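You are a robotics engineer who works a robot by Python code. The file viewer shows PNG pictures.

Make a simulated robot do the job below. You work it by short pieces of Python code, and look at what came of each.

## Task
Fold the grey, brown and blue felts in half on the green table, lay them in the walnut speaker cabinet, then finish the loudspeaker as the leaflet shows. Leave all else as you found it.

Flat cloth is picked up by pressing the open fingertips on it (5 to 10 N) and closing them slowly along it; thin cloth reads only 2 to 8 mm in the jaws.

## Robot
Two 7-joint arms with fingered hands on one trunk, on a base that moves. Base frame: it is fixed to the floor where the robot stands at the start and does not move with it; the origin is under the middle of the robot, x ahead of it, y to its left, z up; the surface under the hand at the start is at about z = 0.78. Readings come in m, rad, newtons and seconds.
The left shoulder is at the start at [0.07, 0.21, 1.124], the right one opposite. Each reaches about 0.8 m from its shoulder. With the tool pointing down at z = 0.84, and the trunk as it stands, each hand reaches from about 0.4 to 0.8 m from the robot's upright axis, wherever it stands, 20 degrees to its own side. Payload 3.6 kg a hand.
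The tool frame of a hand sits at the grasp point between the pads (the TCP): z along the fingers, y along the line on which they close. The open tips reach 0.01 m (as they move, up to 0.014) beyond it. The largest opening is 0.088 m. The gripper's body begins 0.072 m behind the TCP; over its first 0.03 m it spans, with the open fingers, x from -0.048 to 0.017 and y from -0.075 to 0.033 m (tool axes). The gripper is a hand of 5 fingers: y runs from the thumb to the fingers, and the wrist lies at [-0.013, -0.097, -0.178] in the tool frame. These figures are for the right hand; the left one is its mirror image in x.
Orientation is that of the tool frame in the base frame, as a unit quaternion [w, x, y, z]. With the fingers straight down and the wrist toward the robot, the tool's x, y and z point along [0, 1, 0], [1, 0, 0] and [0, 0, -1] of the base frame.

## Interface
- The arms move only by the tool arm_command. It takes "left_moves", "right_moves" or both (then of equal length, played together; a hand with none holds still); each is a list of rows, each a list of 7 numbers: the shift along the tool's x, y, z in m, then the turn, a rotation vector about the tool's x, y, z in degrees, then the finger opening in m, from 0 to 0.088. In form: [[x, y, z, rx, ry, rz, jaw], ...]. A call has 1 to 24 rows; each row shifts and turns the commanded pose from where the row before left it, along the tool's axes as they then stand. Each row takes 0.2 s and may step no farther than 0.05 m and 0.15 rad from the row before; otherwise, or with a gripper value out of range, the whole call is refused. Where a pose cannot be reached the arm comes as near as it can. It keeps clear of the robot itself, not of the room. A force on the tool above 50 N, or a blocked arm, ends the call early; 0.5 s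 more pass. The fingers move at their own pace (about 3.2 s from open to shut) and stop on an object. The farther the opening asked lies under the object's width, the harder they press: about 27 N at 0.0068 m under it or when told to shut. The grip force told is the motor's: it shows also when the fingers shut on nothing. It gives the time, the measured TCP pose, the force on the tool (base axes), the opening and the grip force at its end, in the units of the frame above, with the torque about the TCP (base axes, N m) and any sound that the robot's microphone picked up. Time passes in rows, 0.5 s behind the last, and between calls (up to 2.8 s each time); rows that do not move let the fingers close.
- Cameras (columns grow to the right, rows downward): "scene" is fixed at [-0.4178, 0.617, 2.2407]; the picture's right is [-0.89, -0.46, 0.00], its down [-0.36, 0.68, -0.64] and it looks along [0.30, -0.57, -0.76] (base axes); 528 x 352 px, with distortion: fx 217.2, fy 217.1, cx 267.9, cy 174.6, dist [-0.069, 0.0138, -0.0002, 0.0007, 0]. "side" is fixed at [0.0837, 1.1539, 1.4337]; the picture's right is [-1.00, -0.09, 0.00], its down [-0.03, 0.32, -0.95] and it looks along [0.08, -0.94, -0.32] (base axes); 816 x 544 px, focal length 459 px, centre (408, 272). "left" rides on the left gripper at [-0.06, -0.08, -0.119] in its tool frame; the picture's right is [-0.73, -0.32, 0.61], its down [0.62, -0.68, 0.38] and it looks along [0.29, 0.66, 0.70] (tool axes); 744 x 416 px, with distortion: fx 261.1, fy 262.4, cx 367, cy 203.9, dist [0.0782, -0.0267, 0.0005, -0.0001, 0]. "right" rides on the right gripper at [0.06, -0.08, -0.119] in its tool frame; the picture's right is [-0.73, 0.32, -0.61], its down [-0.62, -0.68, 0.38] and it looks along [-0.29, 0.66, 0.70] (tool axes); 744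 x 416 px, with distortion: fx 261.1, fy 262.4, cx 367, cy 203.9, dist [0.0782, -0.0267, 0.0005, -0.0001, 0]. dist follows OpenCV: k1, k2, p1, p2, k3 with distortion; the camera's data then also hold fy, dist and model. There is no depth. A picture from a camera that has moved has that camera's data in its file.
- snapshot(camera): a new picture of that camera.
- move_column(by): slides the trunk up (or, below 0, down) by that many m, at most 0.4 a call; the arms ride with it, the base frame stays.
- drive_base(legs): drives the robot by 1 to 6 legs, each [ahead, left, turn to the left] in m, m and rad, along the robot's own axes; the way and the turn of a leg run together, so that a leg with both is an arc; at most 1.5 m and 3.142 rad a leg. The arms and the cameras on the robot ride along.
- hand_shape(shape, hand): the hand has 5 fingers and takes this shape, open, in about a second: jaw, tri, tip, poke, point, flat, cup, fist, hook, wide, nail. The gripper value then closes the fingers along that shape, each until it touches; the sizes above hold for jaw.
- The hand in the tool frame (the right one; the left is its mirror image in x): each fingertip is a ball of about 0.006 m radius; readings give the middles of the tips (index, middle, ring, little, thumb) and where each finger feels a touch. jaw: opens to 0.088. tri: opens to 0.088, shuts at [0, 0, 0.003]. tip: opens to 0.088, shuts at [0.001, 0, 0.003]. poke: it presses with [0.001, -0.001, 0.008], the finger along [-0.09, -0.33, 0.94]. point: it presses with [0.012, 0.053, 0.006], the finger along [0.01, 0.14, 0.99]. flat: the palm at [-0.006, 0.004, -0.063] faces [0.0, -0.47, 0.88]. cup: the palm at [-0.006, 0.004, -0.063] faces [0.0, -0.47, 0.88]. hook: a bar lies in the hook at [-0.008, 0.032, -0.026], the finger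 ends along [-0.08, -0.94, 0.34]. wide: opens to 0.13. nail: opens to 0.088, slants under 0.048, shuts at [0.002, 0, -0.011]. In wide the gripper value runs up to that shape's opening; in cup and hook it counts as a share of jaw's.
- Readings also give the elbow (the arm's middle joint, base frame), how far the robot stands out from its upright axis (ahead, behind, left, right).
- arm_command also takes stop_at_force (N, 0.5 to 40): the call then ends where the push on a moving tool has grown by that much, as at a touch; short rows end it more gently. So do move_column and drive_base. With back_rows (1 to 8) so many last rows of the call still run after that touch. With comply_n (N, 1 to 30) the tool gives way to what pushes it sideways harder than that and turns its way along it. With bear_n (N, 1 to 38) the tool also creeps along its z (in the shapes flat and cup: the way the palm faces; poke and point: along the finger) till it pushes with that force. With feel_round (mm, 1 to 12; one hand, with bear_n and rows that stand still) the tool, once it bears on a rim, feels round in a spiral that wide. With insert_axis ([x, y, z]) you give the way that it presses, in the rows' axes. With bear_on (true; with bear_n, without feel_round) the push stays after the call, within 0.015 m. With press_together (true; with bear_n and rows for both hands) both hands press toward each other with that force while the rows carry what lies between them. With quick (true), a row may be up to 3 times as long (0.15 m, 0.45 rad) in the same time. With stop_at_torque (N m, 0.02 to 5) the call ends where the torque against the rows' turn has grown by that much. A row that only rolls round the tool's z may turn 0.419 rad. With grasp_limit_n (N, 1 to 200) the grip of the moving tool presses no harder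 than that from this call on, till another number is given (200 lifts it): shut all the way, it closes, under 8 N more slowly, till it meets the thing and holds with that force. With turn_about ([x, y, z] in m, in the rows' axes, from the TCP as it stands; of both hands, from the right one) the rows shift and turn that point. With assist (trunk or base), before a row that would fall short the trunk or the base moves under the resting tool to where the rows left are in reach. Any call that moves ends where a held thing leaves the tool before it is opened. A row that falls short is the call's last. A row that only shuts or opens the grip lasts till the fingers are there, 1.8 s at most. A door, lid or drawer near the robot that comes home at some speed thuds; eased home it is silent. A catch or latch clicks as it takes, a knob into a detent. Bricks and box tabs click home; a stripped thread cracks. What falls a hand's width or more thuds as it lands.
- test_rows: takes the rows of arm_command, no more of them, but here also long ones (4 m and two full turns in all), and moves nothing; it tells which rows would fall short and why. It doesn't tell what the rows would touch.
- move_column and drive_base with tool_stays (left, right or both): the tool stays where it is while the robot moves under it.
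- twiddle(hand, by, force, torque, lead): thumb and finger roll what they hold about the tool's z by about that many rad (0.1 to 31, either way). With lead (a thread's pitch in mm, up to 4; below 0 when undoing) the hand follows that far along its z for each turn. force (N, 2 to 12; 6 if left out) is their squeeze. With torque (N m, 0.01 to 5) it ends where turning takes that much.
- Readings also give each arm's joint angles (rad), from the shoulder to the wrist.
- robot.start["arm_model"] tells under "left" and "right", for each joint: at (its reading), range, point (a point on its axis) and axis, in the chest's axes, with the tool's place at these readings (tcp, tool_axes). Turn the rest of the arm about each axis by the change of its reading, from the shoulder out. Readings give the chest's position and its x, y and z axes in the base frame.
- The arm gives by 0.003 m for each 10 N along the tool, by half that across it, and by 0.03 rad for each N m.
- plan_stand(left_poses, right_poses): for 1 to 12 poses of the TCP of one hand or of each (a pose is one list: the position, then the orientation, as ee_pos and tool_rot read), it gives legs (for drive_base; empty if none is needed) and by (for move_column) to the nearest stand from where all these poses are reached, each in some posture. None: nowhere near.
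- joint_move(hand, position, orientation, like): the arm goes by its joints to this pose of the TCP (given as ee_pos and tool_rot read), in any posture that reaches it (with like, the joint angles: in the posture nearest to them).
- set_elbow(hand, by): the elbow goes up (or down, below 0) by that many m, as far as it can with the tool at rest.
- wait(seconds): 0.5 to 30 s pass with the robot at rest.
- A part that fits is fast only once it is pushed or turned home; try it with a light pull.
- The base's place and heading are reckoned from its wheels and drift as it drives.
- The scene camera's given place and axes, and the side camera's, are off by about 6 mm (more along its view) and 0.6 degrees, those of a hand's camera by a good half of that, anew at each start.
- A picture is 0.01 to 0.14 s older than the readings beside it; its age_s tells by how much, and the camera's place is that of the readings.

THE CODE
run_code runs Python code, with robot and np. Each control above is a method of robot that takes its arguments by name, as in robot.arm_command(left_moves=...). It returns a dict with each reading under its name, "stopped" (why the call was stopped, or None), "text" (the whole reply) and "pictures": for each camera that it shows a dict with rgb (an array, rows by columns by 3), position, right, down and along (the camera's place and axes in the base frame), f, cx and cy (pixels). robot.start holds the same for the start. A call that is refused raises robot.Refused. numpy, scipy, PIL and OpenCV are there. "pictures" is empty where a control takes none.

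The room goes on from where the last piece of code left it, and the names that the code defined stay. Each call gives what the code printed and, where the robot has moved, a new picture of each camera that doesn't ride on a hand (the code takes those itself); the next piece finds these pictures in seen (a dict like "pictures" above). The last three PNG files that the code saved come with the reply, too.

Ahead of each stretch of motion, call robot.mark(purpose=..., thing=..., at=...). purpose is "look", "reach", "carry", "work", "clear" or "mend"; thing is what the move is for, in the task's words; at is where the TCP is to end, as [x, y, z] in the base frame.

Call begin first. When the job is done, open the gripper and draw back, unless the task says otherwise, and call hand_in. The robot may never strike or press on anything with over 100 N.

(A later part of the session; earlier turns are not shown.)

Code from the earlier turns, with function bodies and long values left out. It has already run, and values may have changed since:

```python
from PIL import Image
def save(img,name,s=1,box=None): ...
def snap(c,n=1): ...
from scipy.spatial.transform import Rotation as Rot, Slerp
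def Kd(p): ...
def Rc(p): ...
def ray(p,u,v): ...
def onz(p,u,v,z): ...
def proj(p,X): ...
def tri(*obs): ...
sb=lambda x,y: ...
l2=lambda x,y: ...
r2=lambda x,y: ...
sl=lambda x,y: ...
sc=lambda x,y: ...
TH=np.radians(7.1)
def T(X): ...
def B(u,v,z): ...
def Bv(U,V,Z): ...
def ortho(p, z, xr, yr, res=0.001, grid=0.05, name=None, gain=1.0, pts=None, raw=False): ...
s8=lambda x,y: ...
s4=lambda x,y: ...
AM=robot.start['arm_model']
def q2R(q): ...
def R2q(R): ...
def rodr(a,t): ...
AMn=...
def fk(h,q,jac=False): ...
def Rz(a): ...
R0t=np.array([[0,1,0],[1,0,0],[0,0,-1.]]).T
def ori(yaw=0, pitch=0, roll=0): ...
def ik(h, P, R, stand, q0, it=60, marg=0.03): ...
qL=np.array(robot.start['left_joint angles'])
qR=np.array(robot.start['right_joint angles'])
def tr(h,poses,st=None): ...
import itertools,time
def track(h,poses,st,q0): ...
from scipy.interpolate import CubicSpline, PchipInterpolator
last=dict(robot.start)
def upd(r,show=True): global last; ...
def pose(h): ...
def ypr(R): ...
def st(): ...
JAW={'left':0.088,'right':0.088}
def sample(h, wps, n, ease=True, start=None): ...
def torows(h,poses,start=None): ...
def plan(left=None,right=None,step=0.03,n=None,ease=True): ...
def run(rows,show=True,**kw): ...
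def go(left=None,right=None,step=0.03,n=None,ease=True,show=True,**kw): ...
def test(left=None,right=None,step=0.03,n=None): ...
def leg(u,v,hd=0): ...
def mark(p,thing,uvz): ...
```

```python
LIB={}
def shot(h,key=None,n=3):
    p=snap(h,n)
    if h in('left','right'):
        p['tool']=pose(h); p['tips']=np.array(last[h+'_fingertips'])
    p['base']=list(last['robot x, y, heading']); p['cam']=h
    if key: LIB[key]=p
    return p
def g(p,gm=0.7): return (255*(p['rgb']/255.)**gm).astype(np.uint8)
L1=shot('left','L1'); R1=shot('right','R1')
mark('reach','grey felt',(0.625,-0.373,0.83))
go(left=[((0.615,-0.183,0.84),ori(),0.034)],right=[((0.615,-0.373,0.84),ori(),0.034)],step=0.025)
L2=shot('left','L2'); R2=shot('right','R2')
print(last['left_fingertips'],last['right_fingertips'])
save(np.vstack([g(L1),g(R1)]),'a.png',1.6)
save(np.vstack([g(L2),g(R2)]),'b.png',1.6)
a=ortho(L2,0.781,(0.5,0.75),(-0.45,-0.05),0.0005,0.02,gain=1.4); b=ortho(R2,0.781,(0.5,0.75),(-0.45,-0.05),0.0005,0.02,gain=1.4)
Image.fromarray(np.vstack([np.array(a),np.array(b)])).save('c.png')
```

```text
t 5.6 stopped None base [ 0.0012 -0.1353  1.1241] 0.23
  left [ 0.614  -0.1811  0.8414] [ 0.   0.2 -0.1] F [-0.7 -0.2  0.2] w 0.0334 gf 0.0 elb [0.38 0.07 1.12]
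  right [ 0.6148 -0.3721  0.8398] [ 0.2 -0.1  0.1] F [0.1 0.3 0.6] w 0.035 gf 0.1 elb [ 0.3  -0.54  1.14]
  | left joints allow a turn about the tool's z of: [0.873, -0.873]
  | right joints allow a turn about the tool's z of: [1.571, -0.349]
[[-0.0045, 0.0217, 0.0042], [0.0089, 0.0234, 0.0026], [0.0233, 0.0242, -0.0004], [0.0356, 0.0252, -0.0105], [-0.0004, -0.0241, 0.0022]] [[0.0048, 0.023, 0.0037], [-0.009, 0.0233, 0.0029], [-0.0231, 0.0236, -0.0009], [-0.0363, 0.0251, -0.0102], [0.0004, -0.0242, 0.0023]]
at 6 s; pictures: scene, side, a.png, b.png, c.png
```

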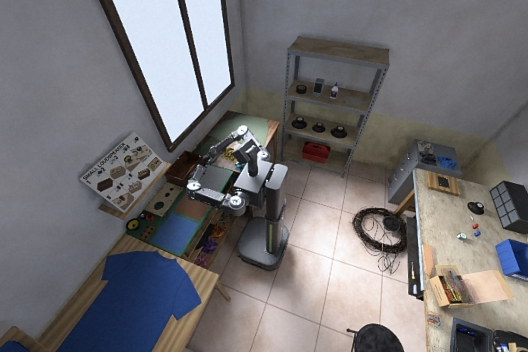

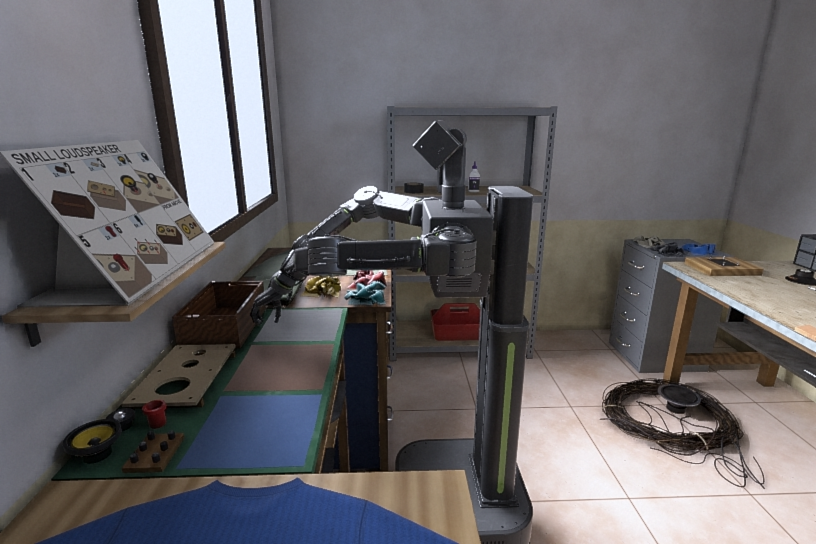

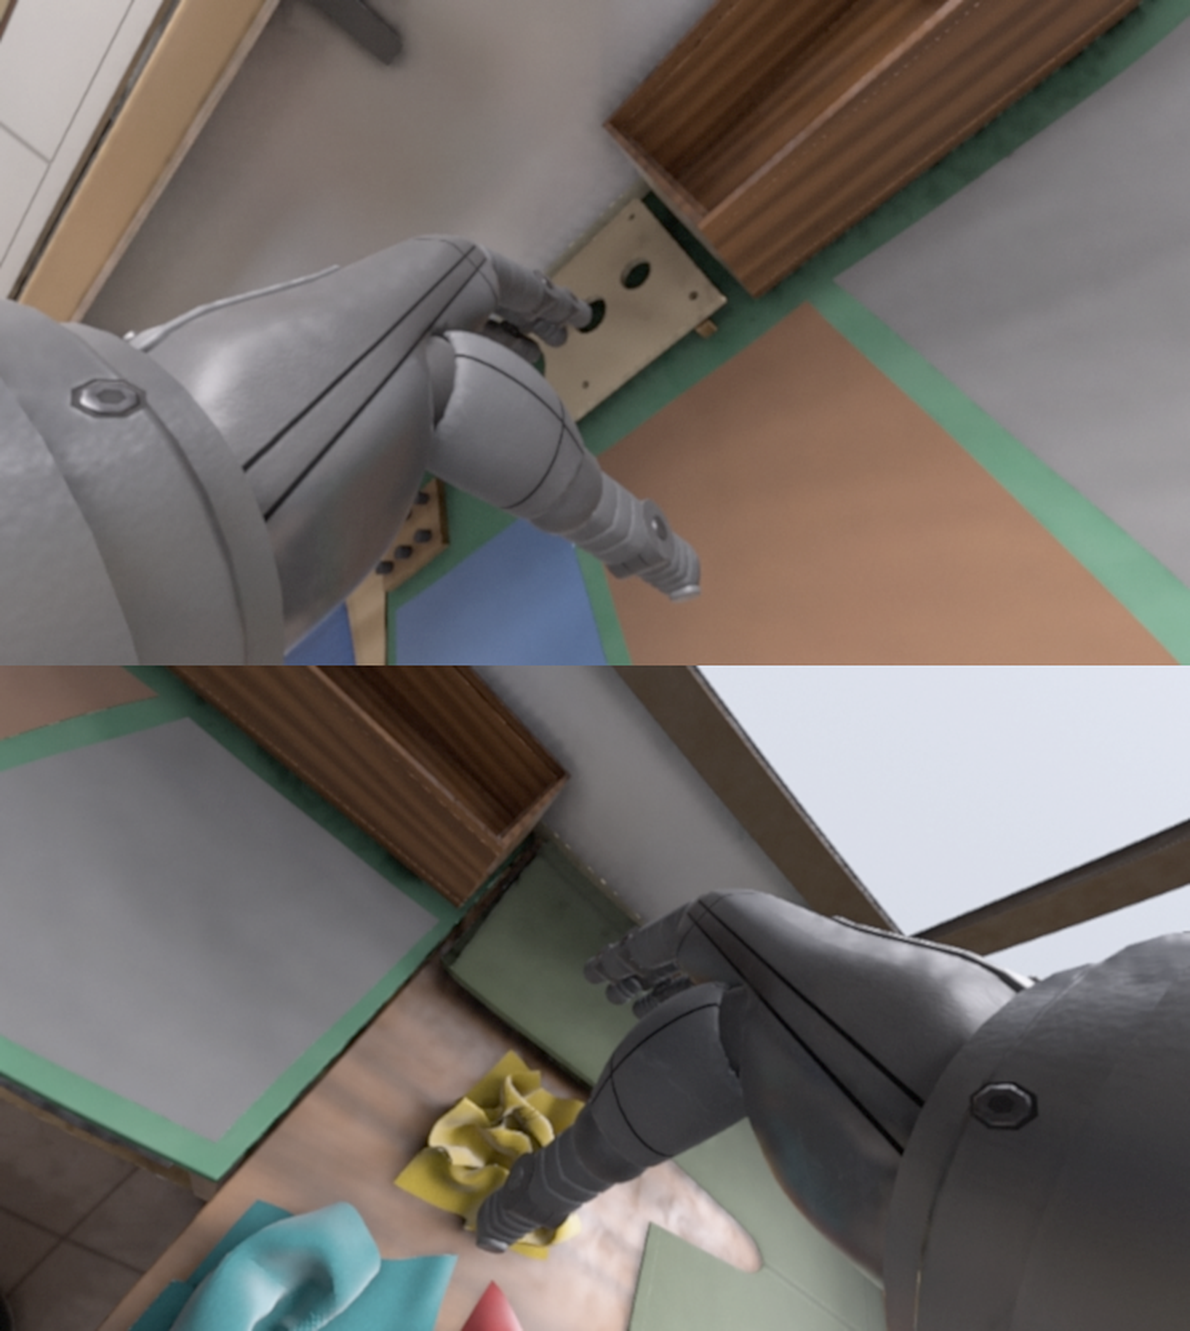

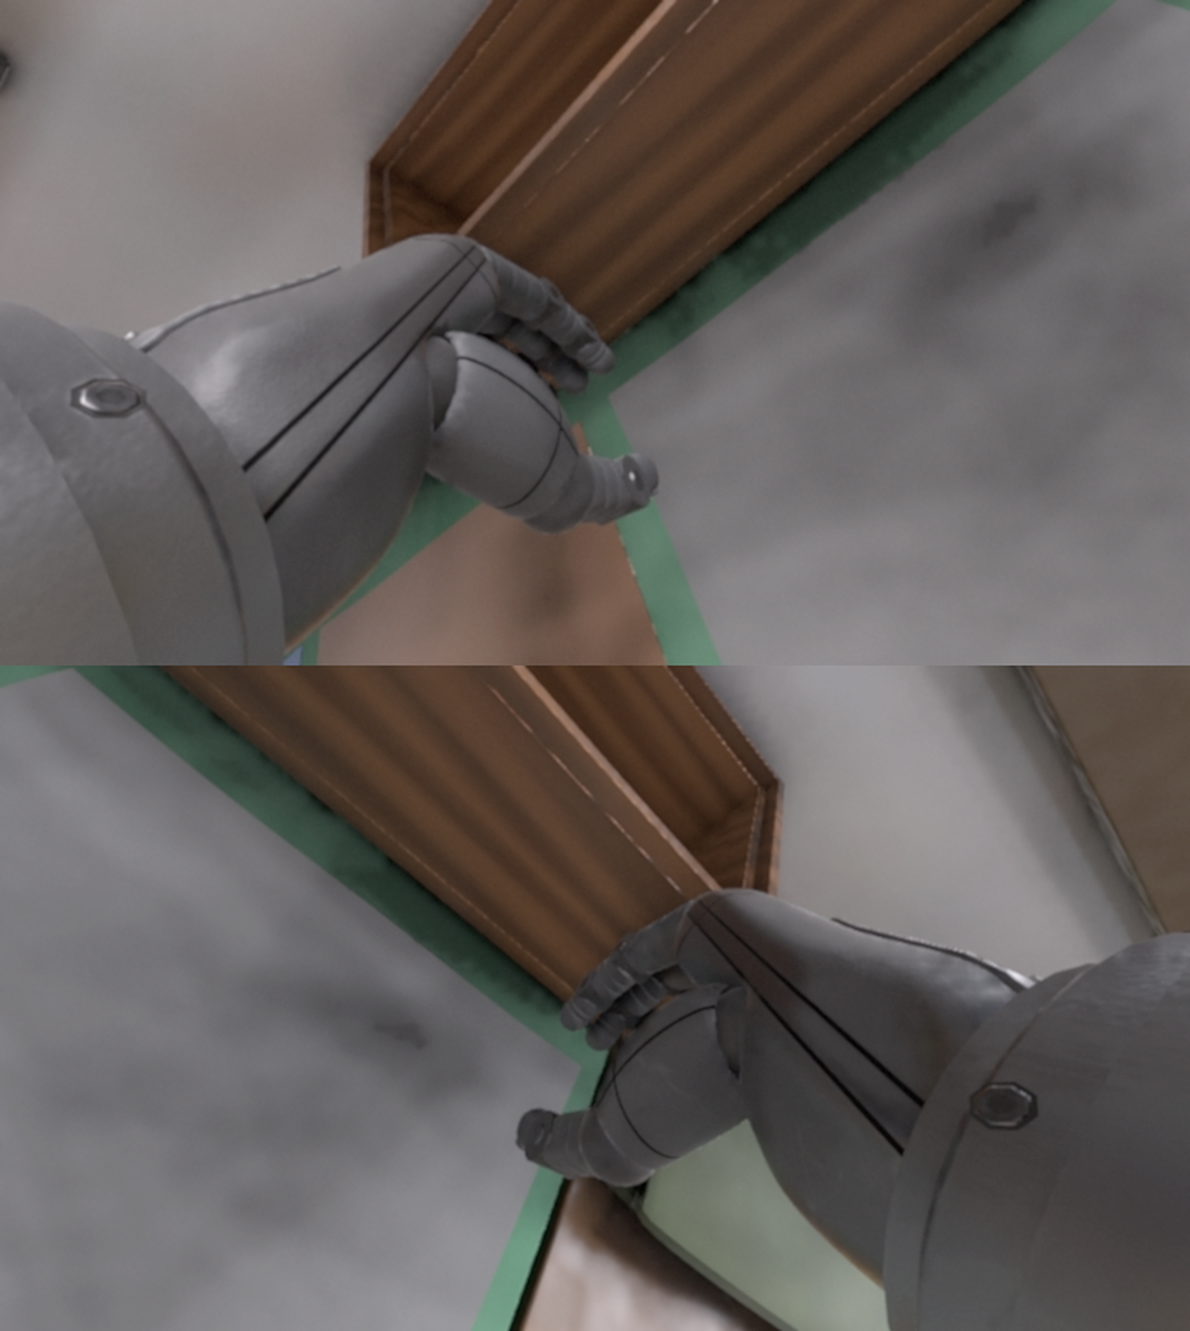

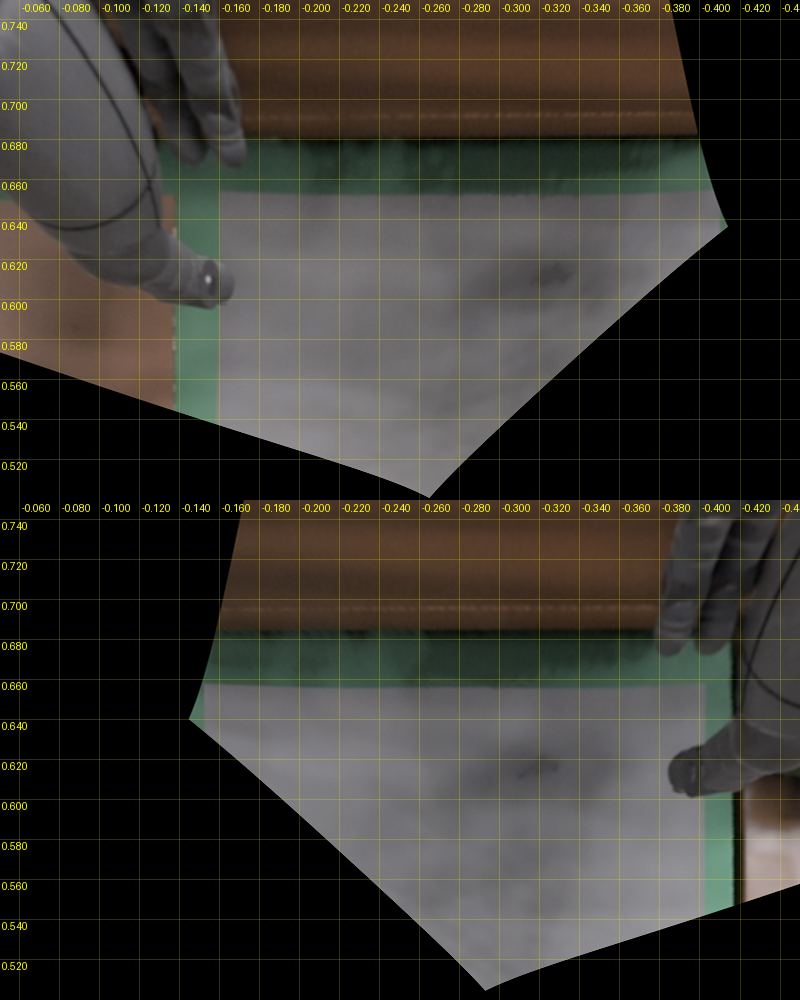

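```python
go(left=[((0.625,-0.182,0.80),ori(0,2),0.034)],right=[((0.625,-0.380,0.80),ori(0,2),0.034)],step=0.012,show=False)
go(left=[((0.625,-0.182,0.782),ori(0,2),0.034)],right=[((0.625,-0.380,0.782),ori(0,2),0.034)],step=0.003,ease=False,stop_at_force=4)
L3=shot('left','L3'); R3=shot('right','R3')
print(last['text'])
save(np.vstack([g(L3),g(R3)]),'b.png',1.6)
```

```text
t 9.3 stopped stopped in row 7 (left hand): the force on the tool changed by as much as was asked; the commanded pose now lies on the row's line, as far along as the tool got base [ 0.0012 -0.1353  1.1243] 0.23
  left [ 0.6256 -0.1819  0.7911] [ 0.1  1.7 -0.3] F [ 0.4 -0.6  0.9] w 0.0336 gf 0.0 elb [0.38 0.06 1.09]
  right [ 0.6251 -0.3796  0.7918] [ 0.1  2.2 -0.1] F [0.1 0.3 2.3] w 0.0339 gf 0.0 elb [ 0.31 -0.54  1.12]
  | left joints allow a turn about the tool's z of: [0.698, -0.873]
  | right joints allow a turn about the tool's z of: [1.745, -0.349]
  | stopped in row 7 (left hand): the force on the tool changed by as much as was asked; the commanded pose now lies on the row's line, as far along as the tool got
t: 9.3
left_ee_pos: [0.6433, -0.1032, 0.7911]
left_tool_rot: [0.012, 0.661, 0.75, 0.009]
left_force: [0.5, -0.5, 0.9]
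left_wrist_torque: [0.03, 0.06, 0.03]
left_gripper_width: 0.0336
left_gripper_force: 0.0
left_shape: jaw
left_fingertips: [[-0.0045, 0.0217, 0.0042], [0.0089, 0.0234, 0.0026], [0.0233, 0.0242, -0.0004], [0.0356, 0.0252, -0.0105], [-0.0004, -0.0241, 0.0022]]
left_joint angles: [1.487, 0.031, -2.004, 1.148, -2.225, 0.951, -1.627]
left_elbow: [0.367, 0.104, 1.087]
right_ee_pos: [0.6672, -0.2994, 0.7918]
right_tool_rot: [0.013, 0.661, 0.75, 0.014]
right_force: [0.1, 0.3, 2.3]
right_wrist_torque: [-0.03, 0.09, -0.01]
right_gripper_width: 0.0339
right_gripper_force: 0.0
right_shape: jaw
right_fingertips: [[0.0048, 0.023, 0.0037], [-0.009, 0.0233, 0.0029], [-0.0231, 0.0236, -0.0009], [-0.0363, 0.0251, -0.0102], [-0.0007, -0.0244, 0.003]]
right_joint angles: [1.6, 0.752, -2.135, 1.508, 0.843, -0.641, 1.286]
right_elbow: [0.376, -0.494, 1.116]
left joints allow a turn about the tool's z of: [0.698, -0.873]
right joints allow a turn about the tool's z of: [1.745, -0.349]
trunk travel left (down, up): [-0.66, 0.28]
robot x, y, heading: [0.0179, -0.1341, 0.128]
stands out: [0.68, 0.27, 0.27, 0.48]
chest position: [0.0218, -0.1345, 1.1243]
chest axes: [[0.9924, 0.1228, -0.0032], [-0.1228, 0.9924, 0.001], [0.0033, -0.0006, 1.0]]
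stopped in row 7 (left hand): the force on the tool changed by as much as was asked; the commanded pose now lies on the row's line, as far along as the tool got
at 9 s; pictures: scene, side, b.png
```

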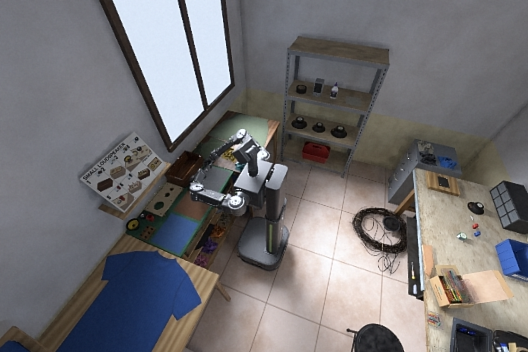

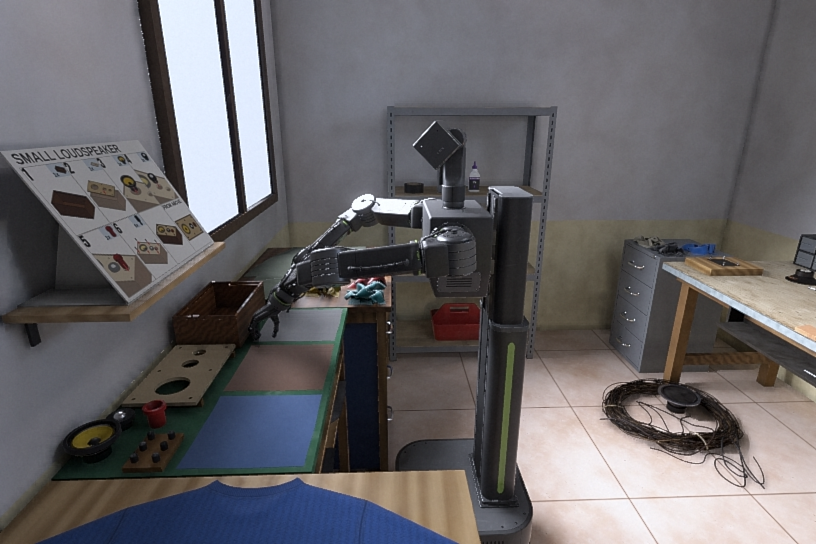

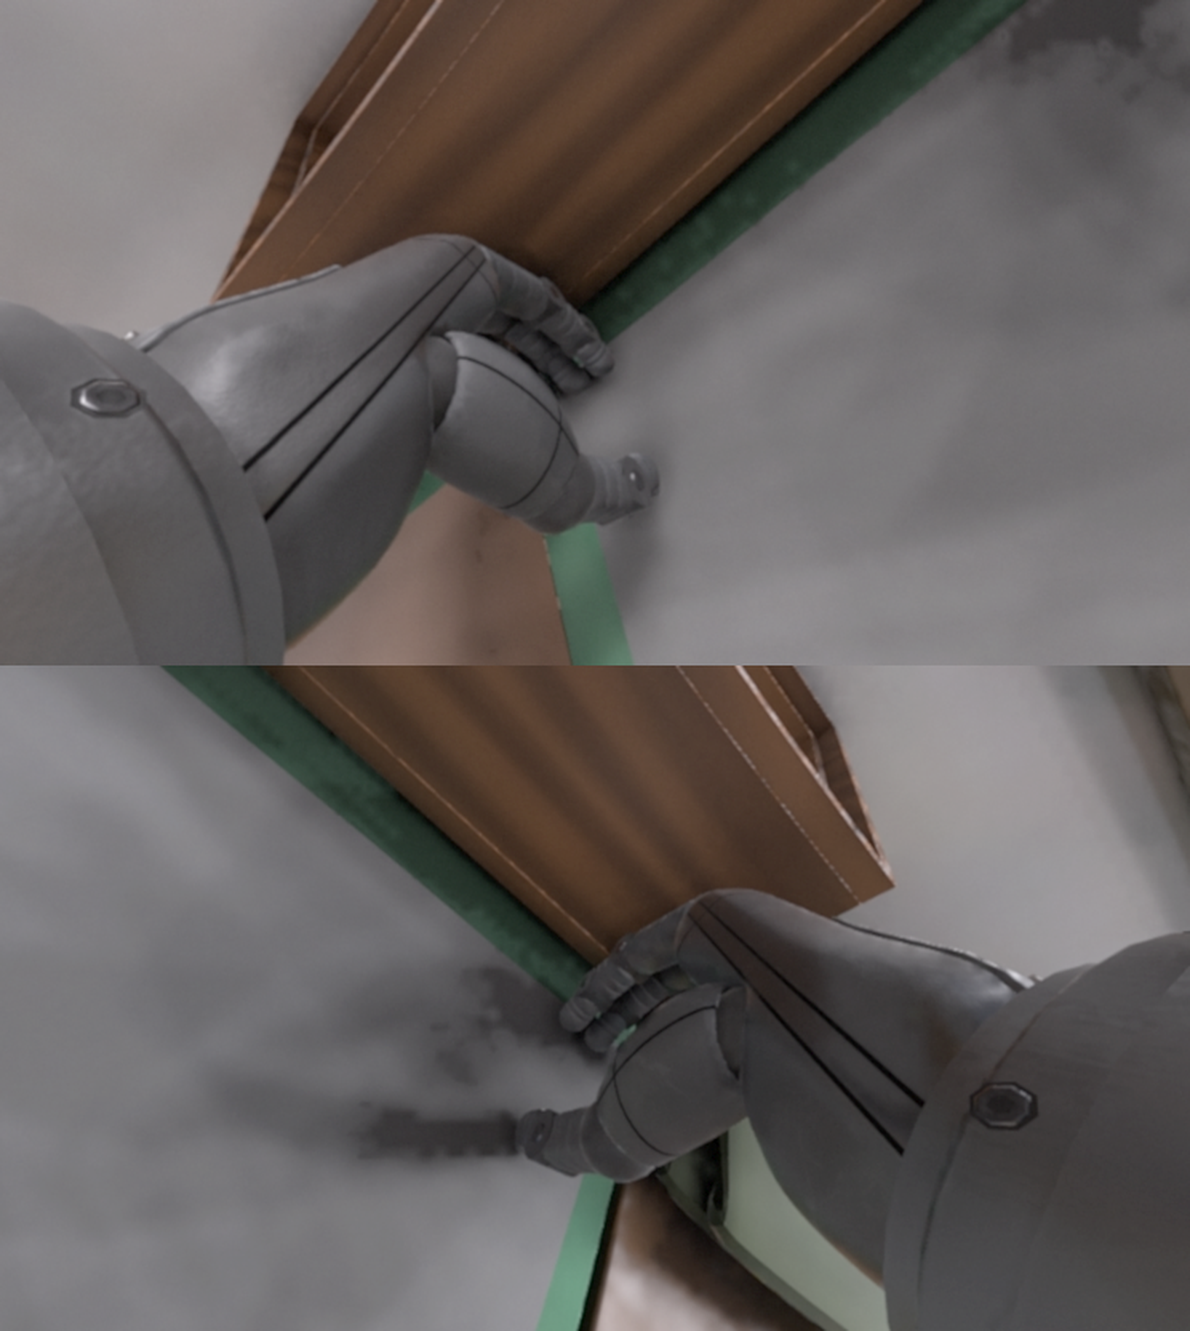

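```python
def pinch(hands,w0,shift=-0.017,bear=6,n=9):
    rows=[[0,0,0,0,0,0,w0]]*3+[[0,shift/n,0,0,0,0,max(0,w0*(1-(i+1)/n))] for i in range(n)]+[[0,0,0,0,0,0,0]]*2
    return run({h+'_moves':rows for h in hands},bear_n=bear)
mark('work','grey felt',(0.608,-0.38,0.79))
pinch(['left','right'],0.034)
L4=shot('left','L4'); R4=shot('right','R4')
print(last['left_fingertips'],last['right_fingertips'])
def both(a,b,name='b.png',s=2.5,gm=0.7):
    save(np.hstack([g(a,gm)[100:400,240:560],g(b,gm)[100:400,180:500]]),name,s)
both(L4,R4)
```

```text
t 12.3 stopped stopped in row 13 (left hand): the held thing left the tool; the commanded pose is now the measured one base [ 0.0011 -0.1353  1.1244] 0.12
  left [ 0.6092 -0.1823  0.7902] [ 0.1  2.1 -0.1] F [-0.8 -0.4  4.7] w 0.0 gf 0.1 elb [0.38 0.06 1.09]
  right [ 0.6097 -0.3798  0.7914] [ 0.1  2.4 -0.1] F [-0.6 -0.   5.1] w 0.0 gf 0.0 elb [ 0.3  -0.55  1.11]
  | left joints allow a turn about the tool's z of: [0.698, -0.873]
  | right joints allow a turn about the tool's z of: [1.745, -0.349]
  | stopped in row 13 (left hand): the held thing left the tool; the commanded pose is now the measured one
[[-0.0051, 0.0057, 0.0032], [0.0084, 0.0049, 0.0029], [0.0237, 0.0019, -0.0004], [0.0363, 0.0043, -0.0099], [0.0013, -0.0041, 0.0018]] [[0.0049, 0.006, 0.0036], [-0.0086, 0.0039, 0.0045], [-0.0226, 0.0001, 0.0005], [-0.0359, 0.0012, -0.0105], [-0.0013, -0.0028, 0.0036]]
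at 12 s; pictures: scene, side, b.png
```

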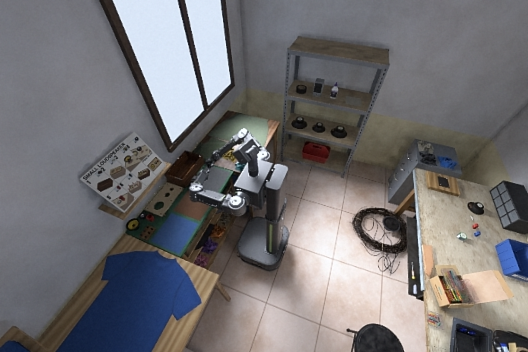

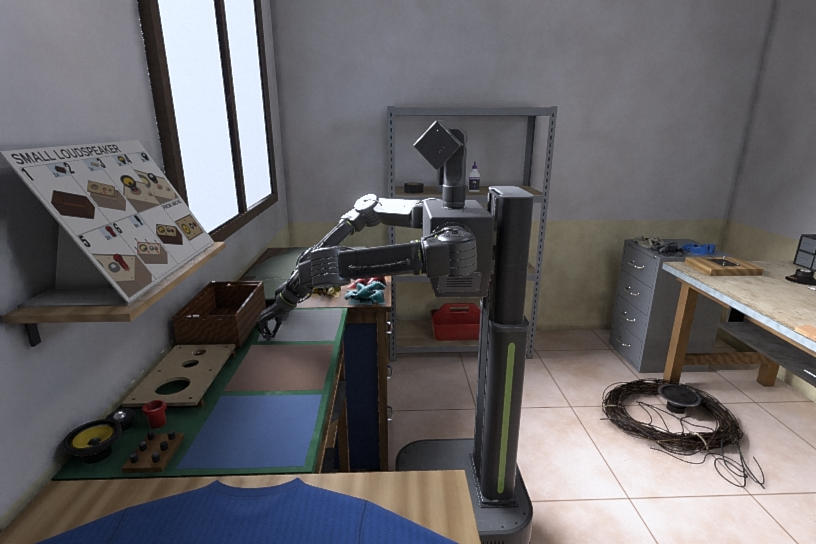

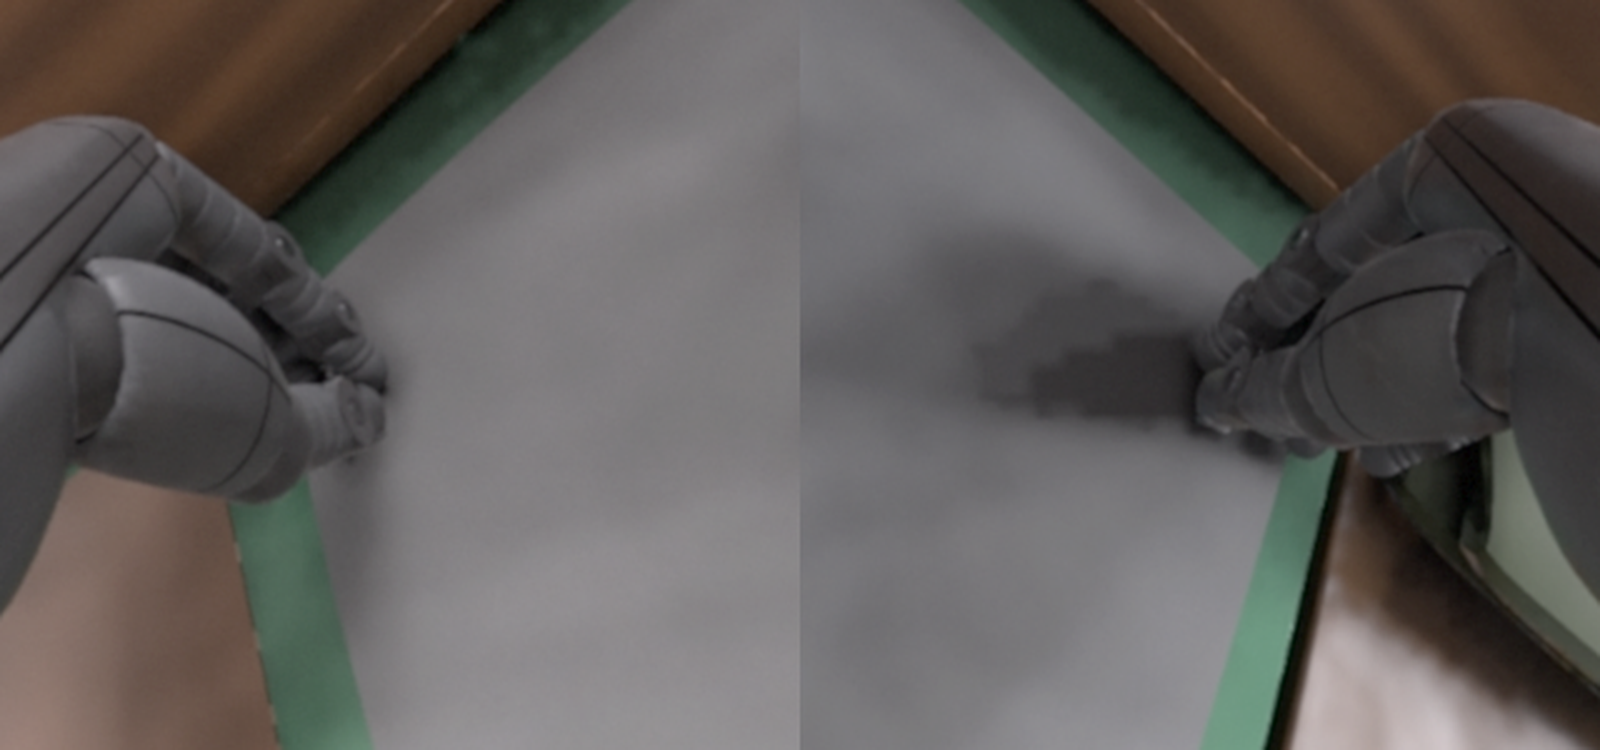

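```python
print(last['text'])
ims=[np.array(ortho(p,0.782,(0.55,0.70),vr,0.00025,0.02,gain=1.4)) for p,vr in [(L3,(-0.32,-0.13)),(R3,(-0.43,-0.24)),(L4,(-0.32,-0.13)),(R4,(-0.43,-0.24))]]
h_=min(i.shape[0] for i in ims); w_=min(i.shape[1] for i in ims); ims=[i[:h_,:w_] for i in ims]
Image.fromarray(np.vstack([np.hstack(ims[:2]),np.hstack(ims[2:])])).save('c.png')
```

```text
t: 12.3
left_ee_pos: [0.6271, -0.1056, 0.7902]
left_tool_rot: [0.013, 0.661, 0.75, 0.013]
left_force: [-0.7, -0.5, 4.7]
left_wrist_torque: [0.03, 0.1, 0.01]
left_gripper_width: 0.0
left_gripper_force: 0.1
left_shape: jaw
left_fingertips: [[-0.0051, 0.0057, 0.0032], [0.0084, 0.0049, 0.0029], [0.0237, 0.0019, -0.0004], [0.0363, 0.0043, -0.0099], [0.0013, -0.0041, 0.0018]]
left_joint angles: [1.496, 0.051, -2.014, 1.234, -2.267, 0.986, -1.559]
left_elbow: [0.367, 0.111, 1.089]
right_ee_pos: [0.652, -0.3015, 0.7914]
right_tool_rot: [0.014, 0.661, 0.75, 0.015]
right_force: [-0.6, -0.1, 5.1]
right_wrist_torque: [-0.01, 0.09, 0.0]
right_gripper_width: 0.0
right_gripper_force: 0.0
right_shape: jaw
right_fingertips: [[0.0049, 0.006, 0.0036], [-0.0086, 0.0039, 0.0045], [-0.0226, 0.0001, 0.0005], [-0.0359, 0.0012, -0.0105], [-0.0013, -0.0028, 0.0036]]
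right_joint angles: [1.592, 0.791, -2.121, 1.576, 0.784, -0.672, 1.326]
right_elbow: [0.37, -0.505, 1.114]
left joints allow a turn about the tool's z of: [0.698, -0.873]
right joints allow a turn about the tool's z of: [1.745, -0.349]
trunk travel left (down, up): [-0.66, 0.28]
robot x, y, heading: [0.0178, -0.1341, 0.126]
stands out: [0.65, 0.27, 0.28, 0.49]
chest position: [0.0201, -0.1344, 1.1244]
chest axes: [[0.9924, 0.1227, -0.0017], [-0.1227, 0.9924, 0.0007], [0.0018, -0.0005, 1.0]]
stopped in row 13 (left hand): the held thing left the tool; the commanded pose is now the measured one
at 12 s; pictures: c.png
```

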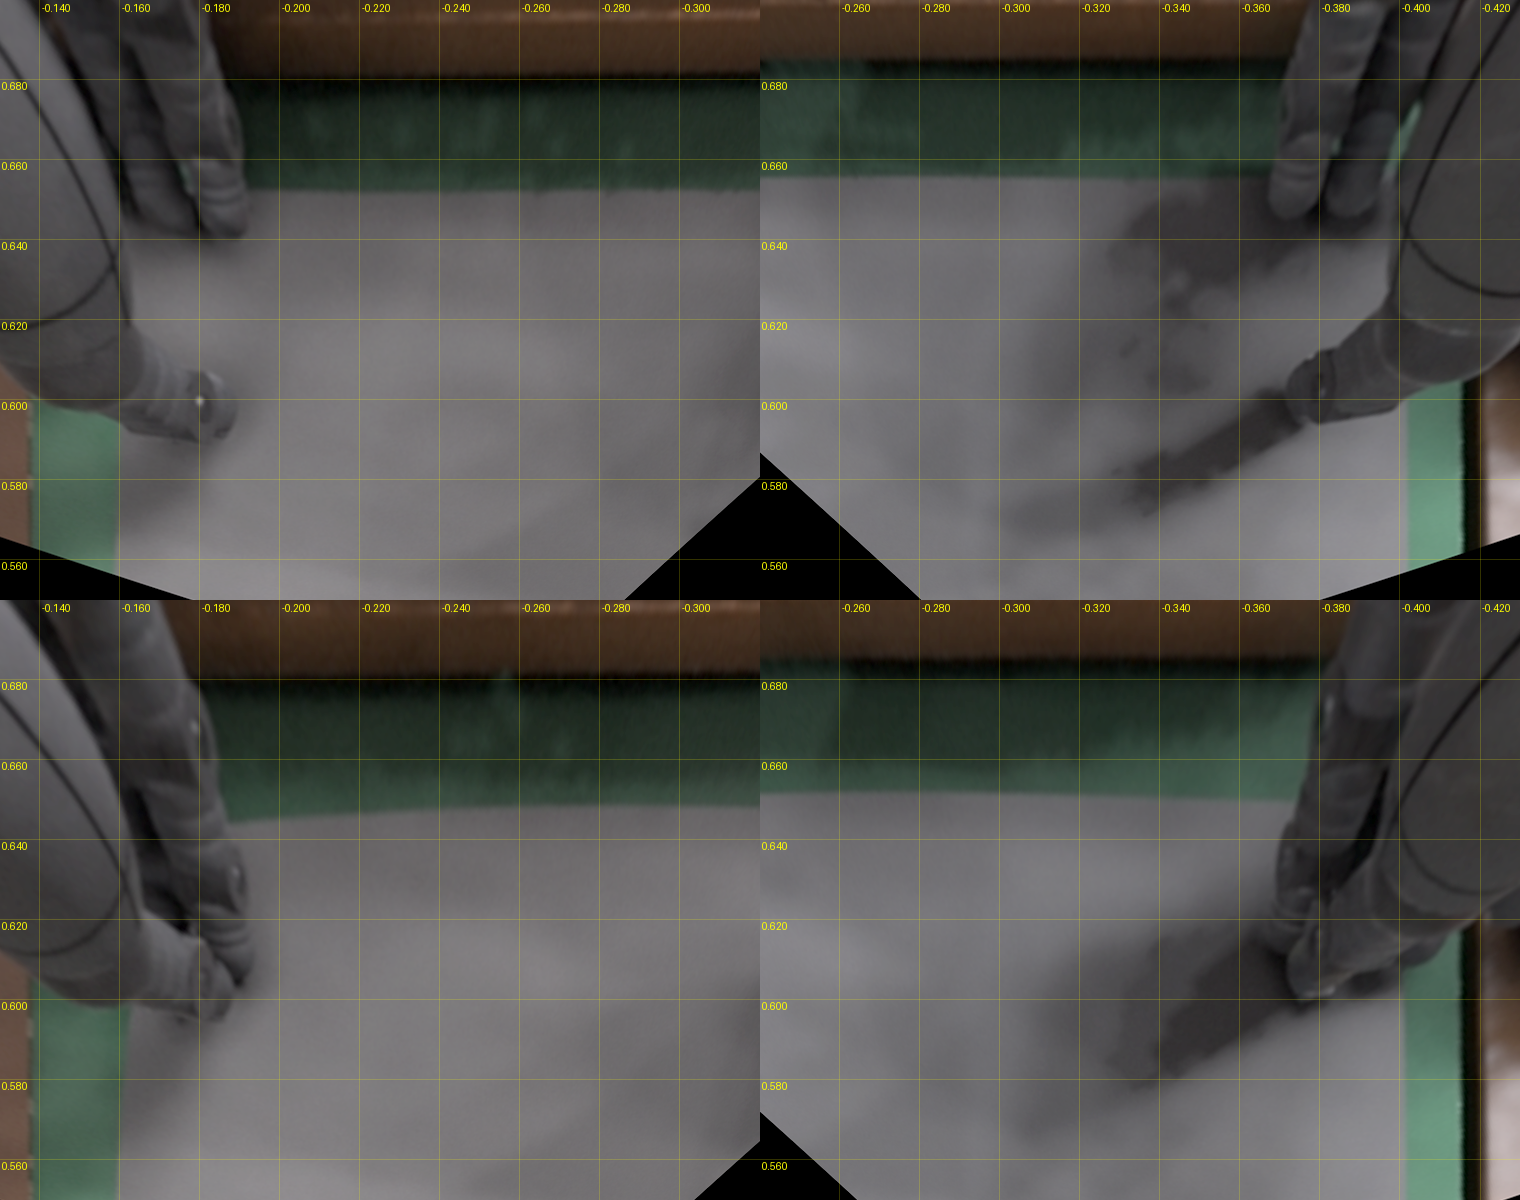

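```python
mark('work','grey felt',(0.608,-0.38,0.81))
JAW['left']=JAW['right']=0
go(left=[((0.607,-0.182,0.808),ori(0,2),0)],right=[((0.607,-0.380,0.808),ori(0,2),0)],n=4)
L5=shot('left','L5'); R5=shot('right','R5')
print(last['left_fingertips'],last['right_fingertips'])
both(L5,R5)
```

```text
t 13.8 stopped None base [ 0.0012 -0.1353  1.1244] 0.23
  left [ 0.6083 -0.182   0.8057] [ 0.1  2.  -0. ] F [-0.6 -0.  -0.8] w 0.0 gf 5.6 elb [0.38 0.07 1.1 ]
  right [ 0.6077 -0.3804  0.8053] [ 0.1  2.4 -0.1] F [1.  0.3 0.5] w 0.0 gf 3.0 elb [ 0.3  -0.55  1.12]
  | left joints allow a turn about the tool's z of: [0.698, -1.047]
  | right joints allow a turn about the tool's z of: [1.745, -0.349]
[[-0.0062, 0.0032, 0.0028], [0.0089, 0.0006, 0.0029], [0.0237, 0.0019, -0.0004], [0.0363, 0.0043, -0.0099], [0.0007, 0.0047, 0.0007]] [[0.0064, 0.0027, 0.0038], [-0.0095, 0.0012, 0.003], [-0.0232, 0.0027, 0.0014], [-0.0361, 0.0044, -0.0101], [-0.0009, -0.0017, 0.0021]]
at 15 s; pictures: scene, side, b.png
```

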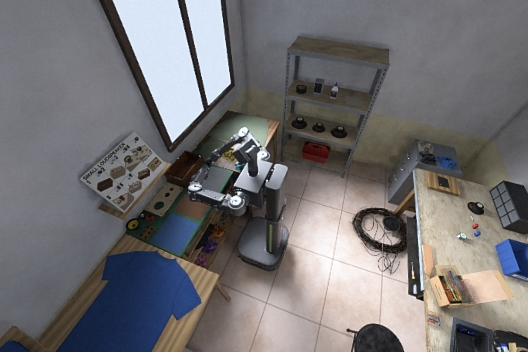

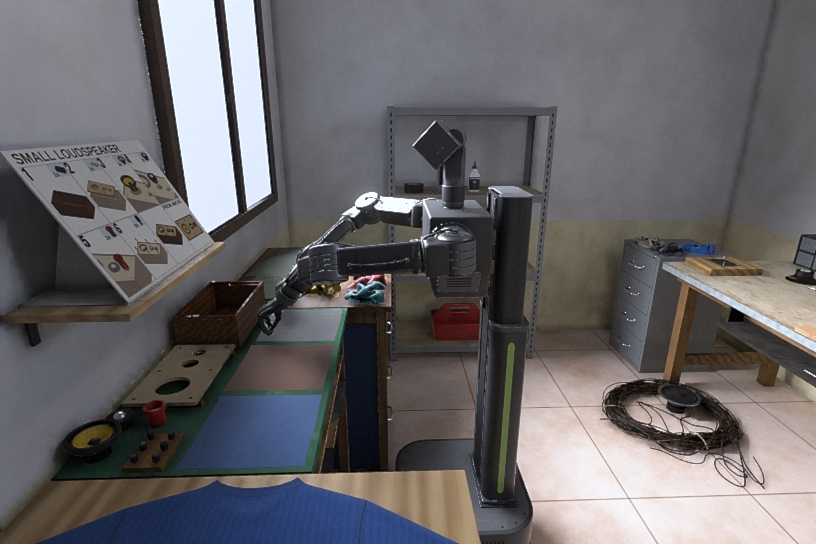

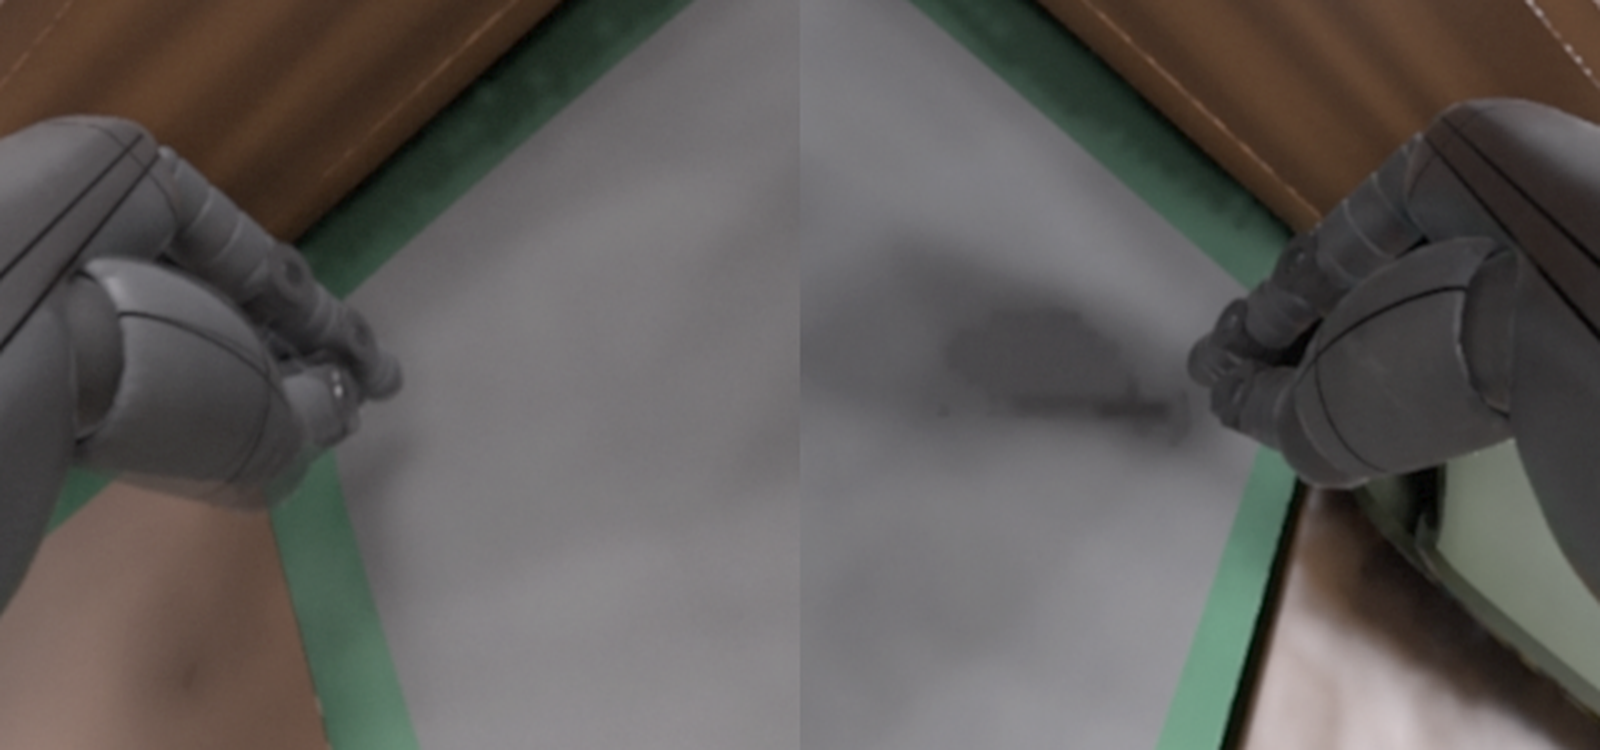

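```python
mark('mend','grey felt',(0.61,-0.38,0.79))
w=0.066
rows=plan(left=[((0.609,-0.184,0.802),ori(0,1),w)],right=[((0.611,-0.378,0.802),ori(0,1),w)],n=8)
for k in rows:
    for r_ in rows[k]: r_[6]=w
run(rows,show=False)
print(last['left_fingertips'],last['right_fingertips'])
go(left=[((0.609,-0.184,0.785),ori(0,1),w)],right=[((0.611,-0.378,0.785),ori(0,1),w)],step=0.003,ease=False,stop_at_force=4)
L6=shot('left','L6'); R6=shot('right','R6')
n=8
rows=[[0,0,0,0,0,0,w]]*4+[[0,-0.002,0,0,0,0,w-0.004*(i+1)] for i in range(n)]
run(dict(left_moves=rows,right_moves=rows),bear_n=8)
print(last['left_fingertips'],last['right_fingertips'])
L7=shot('left','L7'); R7=shot('right','R7')
both(L6,R6,'a.png'); both(L7,R7)
```

```text
[[-0.0053, 0.039, 0.0028], [0.0093, 0.0386, 0.0038], [0.0232, 0.0386, -0.0002], [0.0354, 0.0403, -0.0123], [-0.0002, -0.0401, 0.0031]] [[0.0051, 0.0388, 0.0025], [-0.0091, 0.0384, 0.0033], [-0.023, 0.039, 0.0013], [-0.0356, 0.041, -0.0124], [-0.0005, -0.0403, 0.0017]]
t 18.7 stopped stopped in row 6 (left hand): the force on the tool changed by as much as was asked; the commanded pose now lies on the row's line, as far along as the tool got base [ 0.0011 -0.1353  1.1242] 0.12
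  left [ 0.6092 -0.184   0.7902] [-0.3  0.6 -0.1] F [-0.5  0.6  0.7] w 0.0666 gf 0.0 elb [0.38 0.06 1.09]
  right [ 0.6118 -0.3781  0.7904] [ 0.1  0.5 -0. ] F [0.  0.4 2.9] w 0.0646 gf 0.1 elb [ 0.31 -0.54  1.11]
  | left joints allow a turn about the tool's z of: [0.698, -0.873]
  | right joints allow a turn about the tool's z of: [1.745, -0.349]
  | stopped in row 6 (left hand): the force on the tool changed by as much as was asked; the commanded pose now lies on the row's line, as far along as the tool got
t 22.2 stopped stopped in row 12 (right hand): the held thing left the tool; the commanded pose is now the measured one base [ 0.0011 -0.1353  1.1242] 0.23
  left [ 0.5959 -0.1833  0.791 ] [-0.2  0.8 -0. ] F [ 0.3 -0.   0.5] w 0.0429 gf 0.1 elb [0.38 0.07 1.09]
  right [ 0.5975 -0.3779  0.7906] [0.2 0.9 0. ] F [2.1 0.6 4.5] w 0.0344 gf 0.1 elb [ 0.3  -0.55  1.11]
  | left joints allow a turn about the tool's z of: [0.698, -1.047]
  | right joints allow a turn about the tool's z of: [1.745, -0.349]
  | stopped in row 12 (right hand): the held thing left the tool; the commanded pose is now the measured one
[[-0.0048, 0.023, 0.0031], [0.0088, 0.0227, 0.0037], [0.023, 0.0242, 0.0014], [0.036, 0.0249, -0.01], [0.0006, -0.032, 0.0031]] [[0.0063, 0.0278, 0.0044], [-0.0093, 0.0228, 0.0027], [-0.0228, 0.0231, -0.0004], [-0.0358, 0.0247, -0.01], [0.0, -0.0225, 0.0021]]
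at 22 s; pictures: scene, side, a.png, b.png
```

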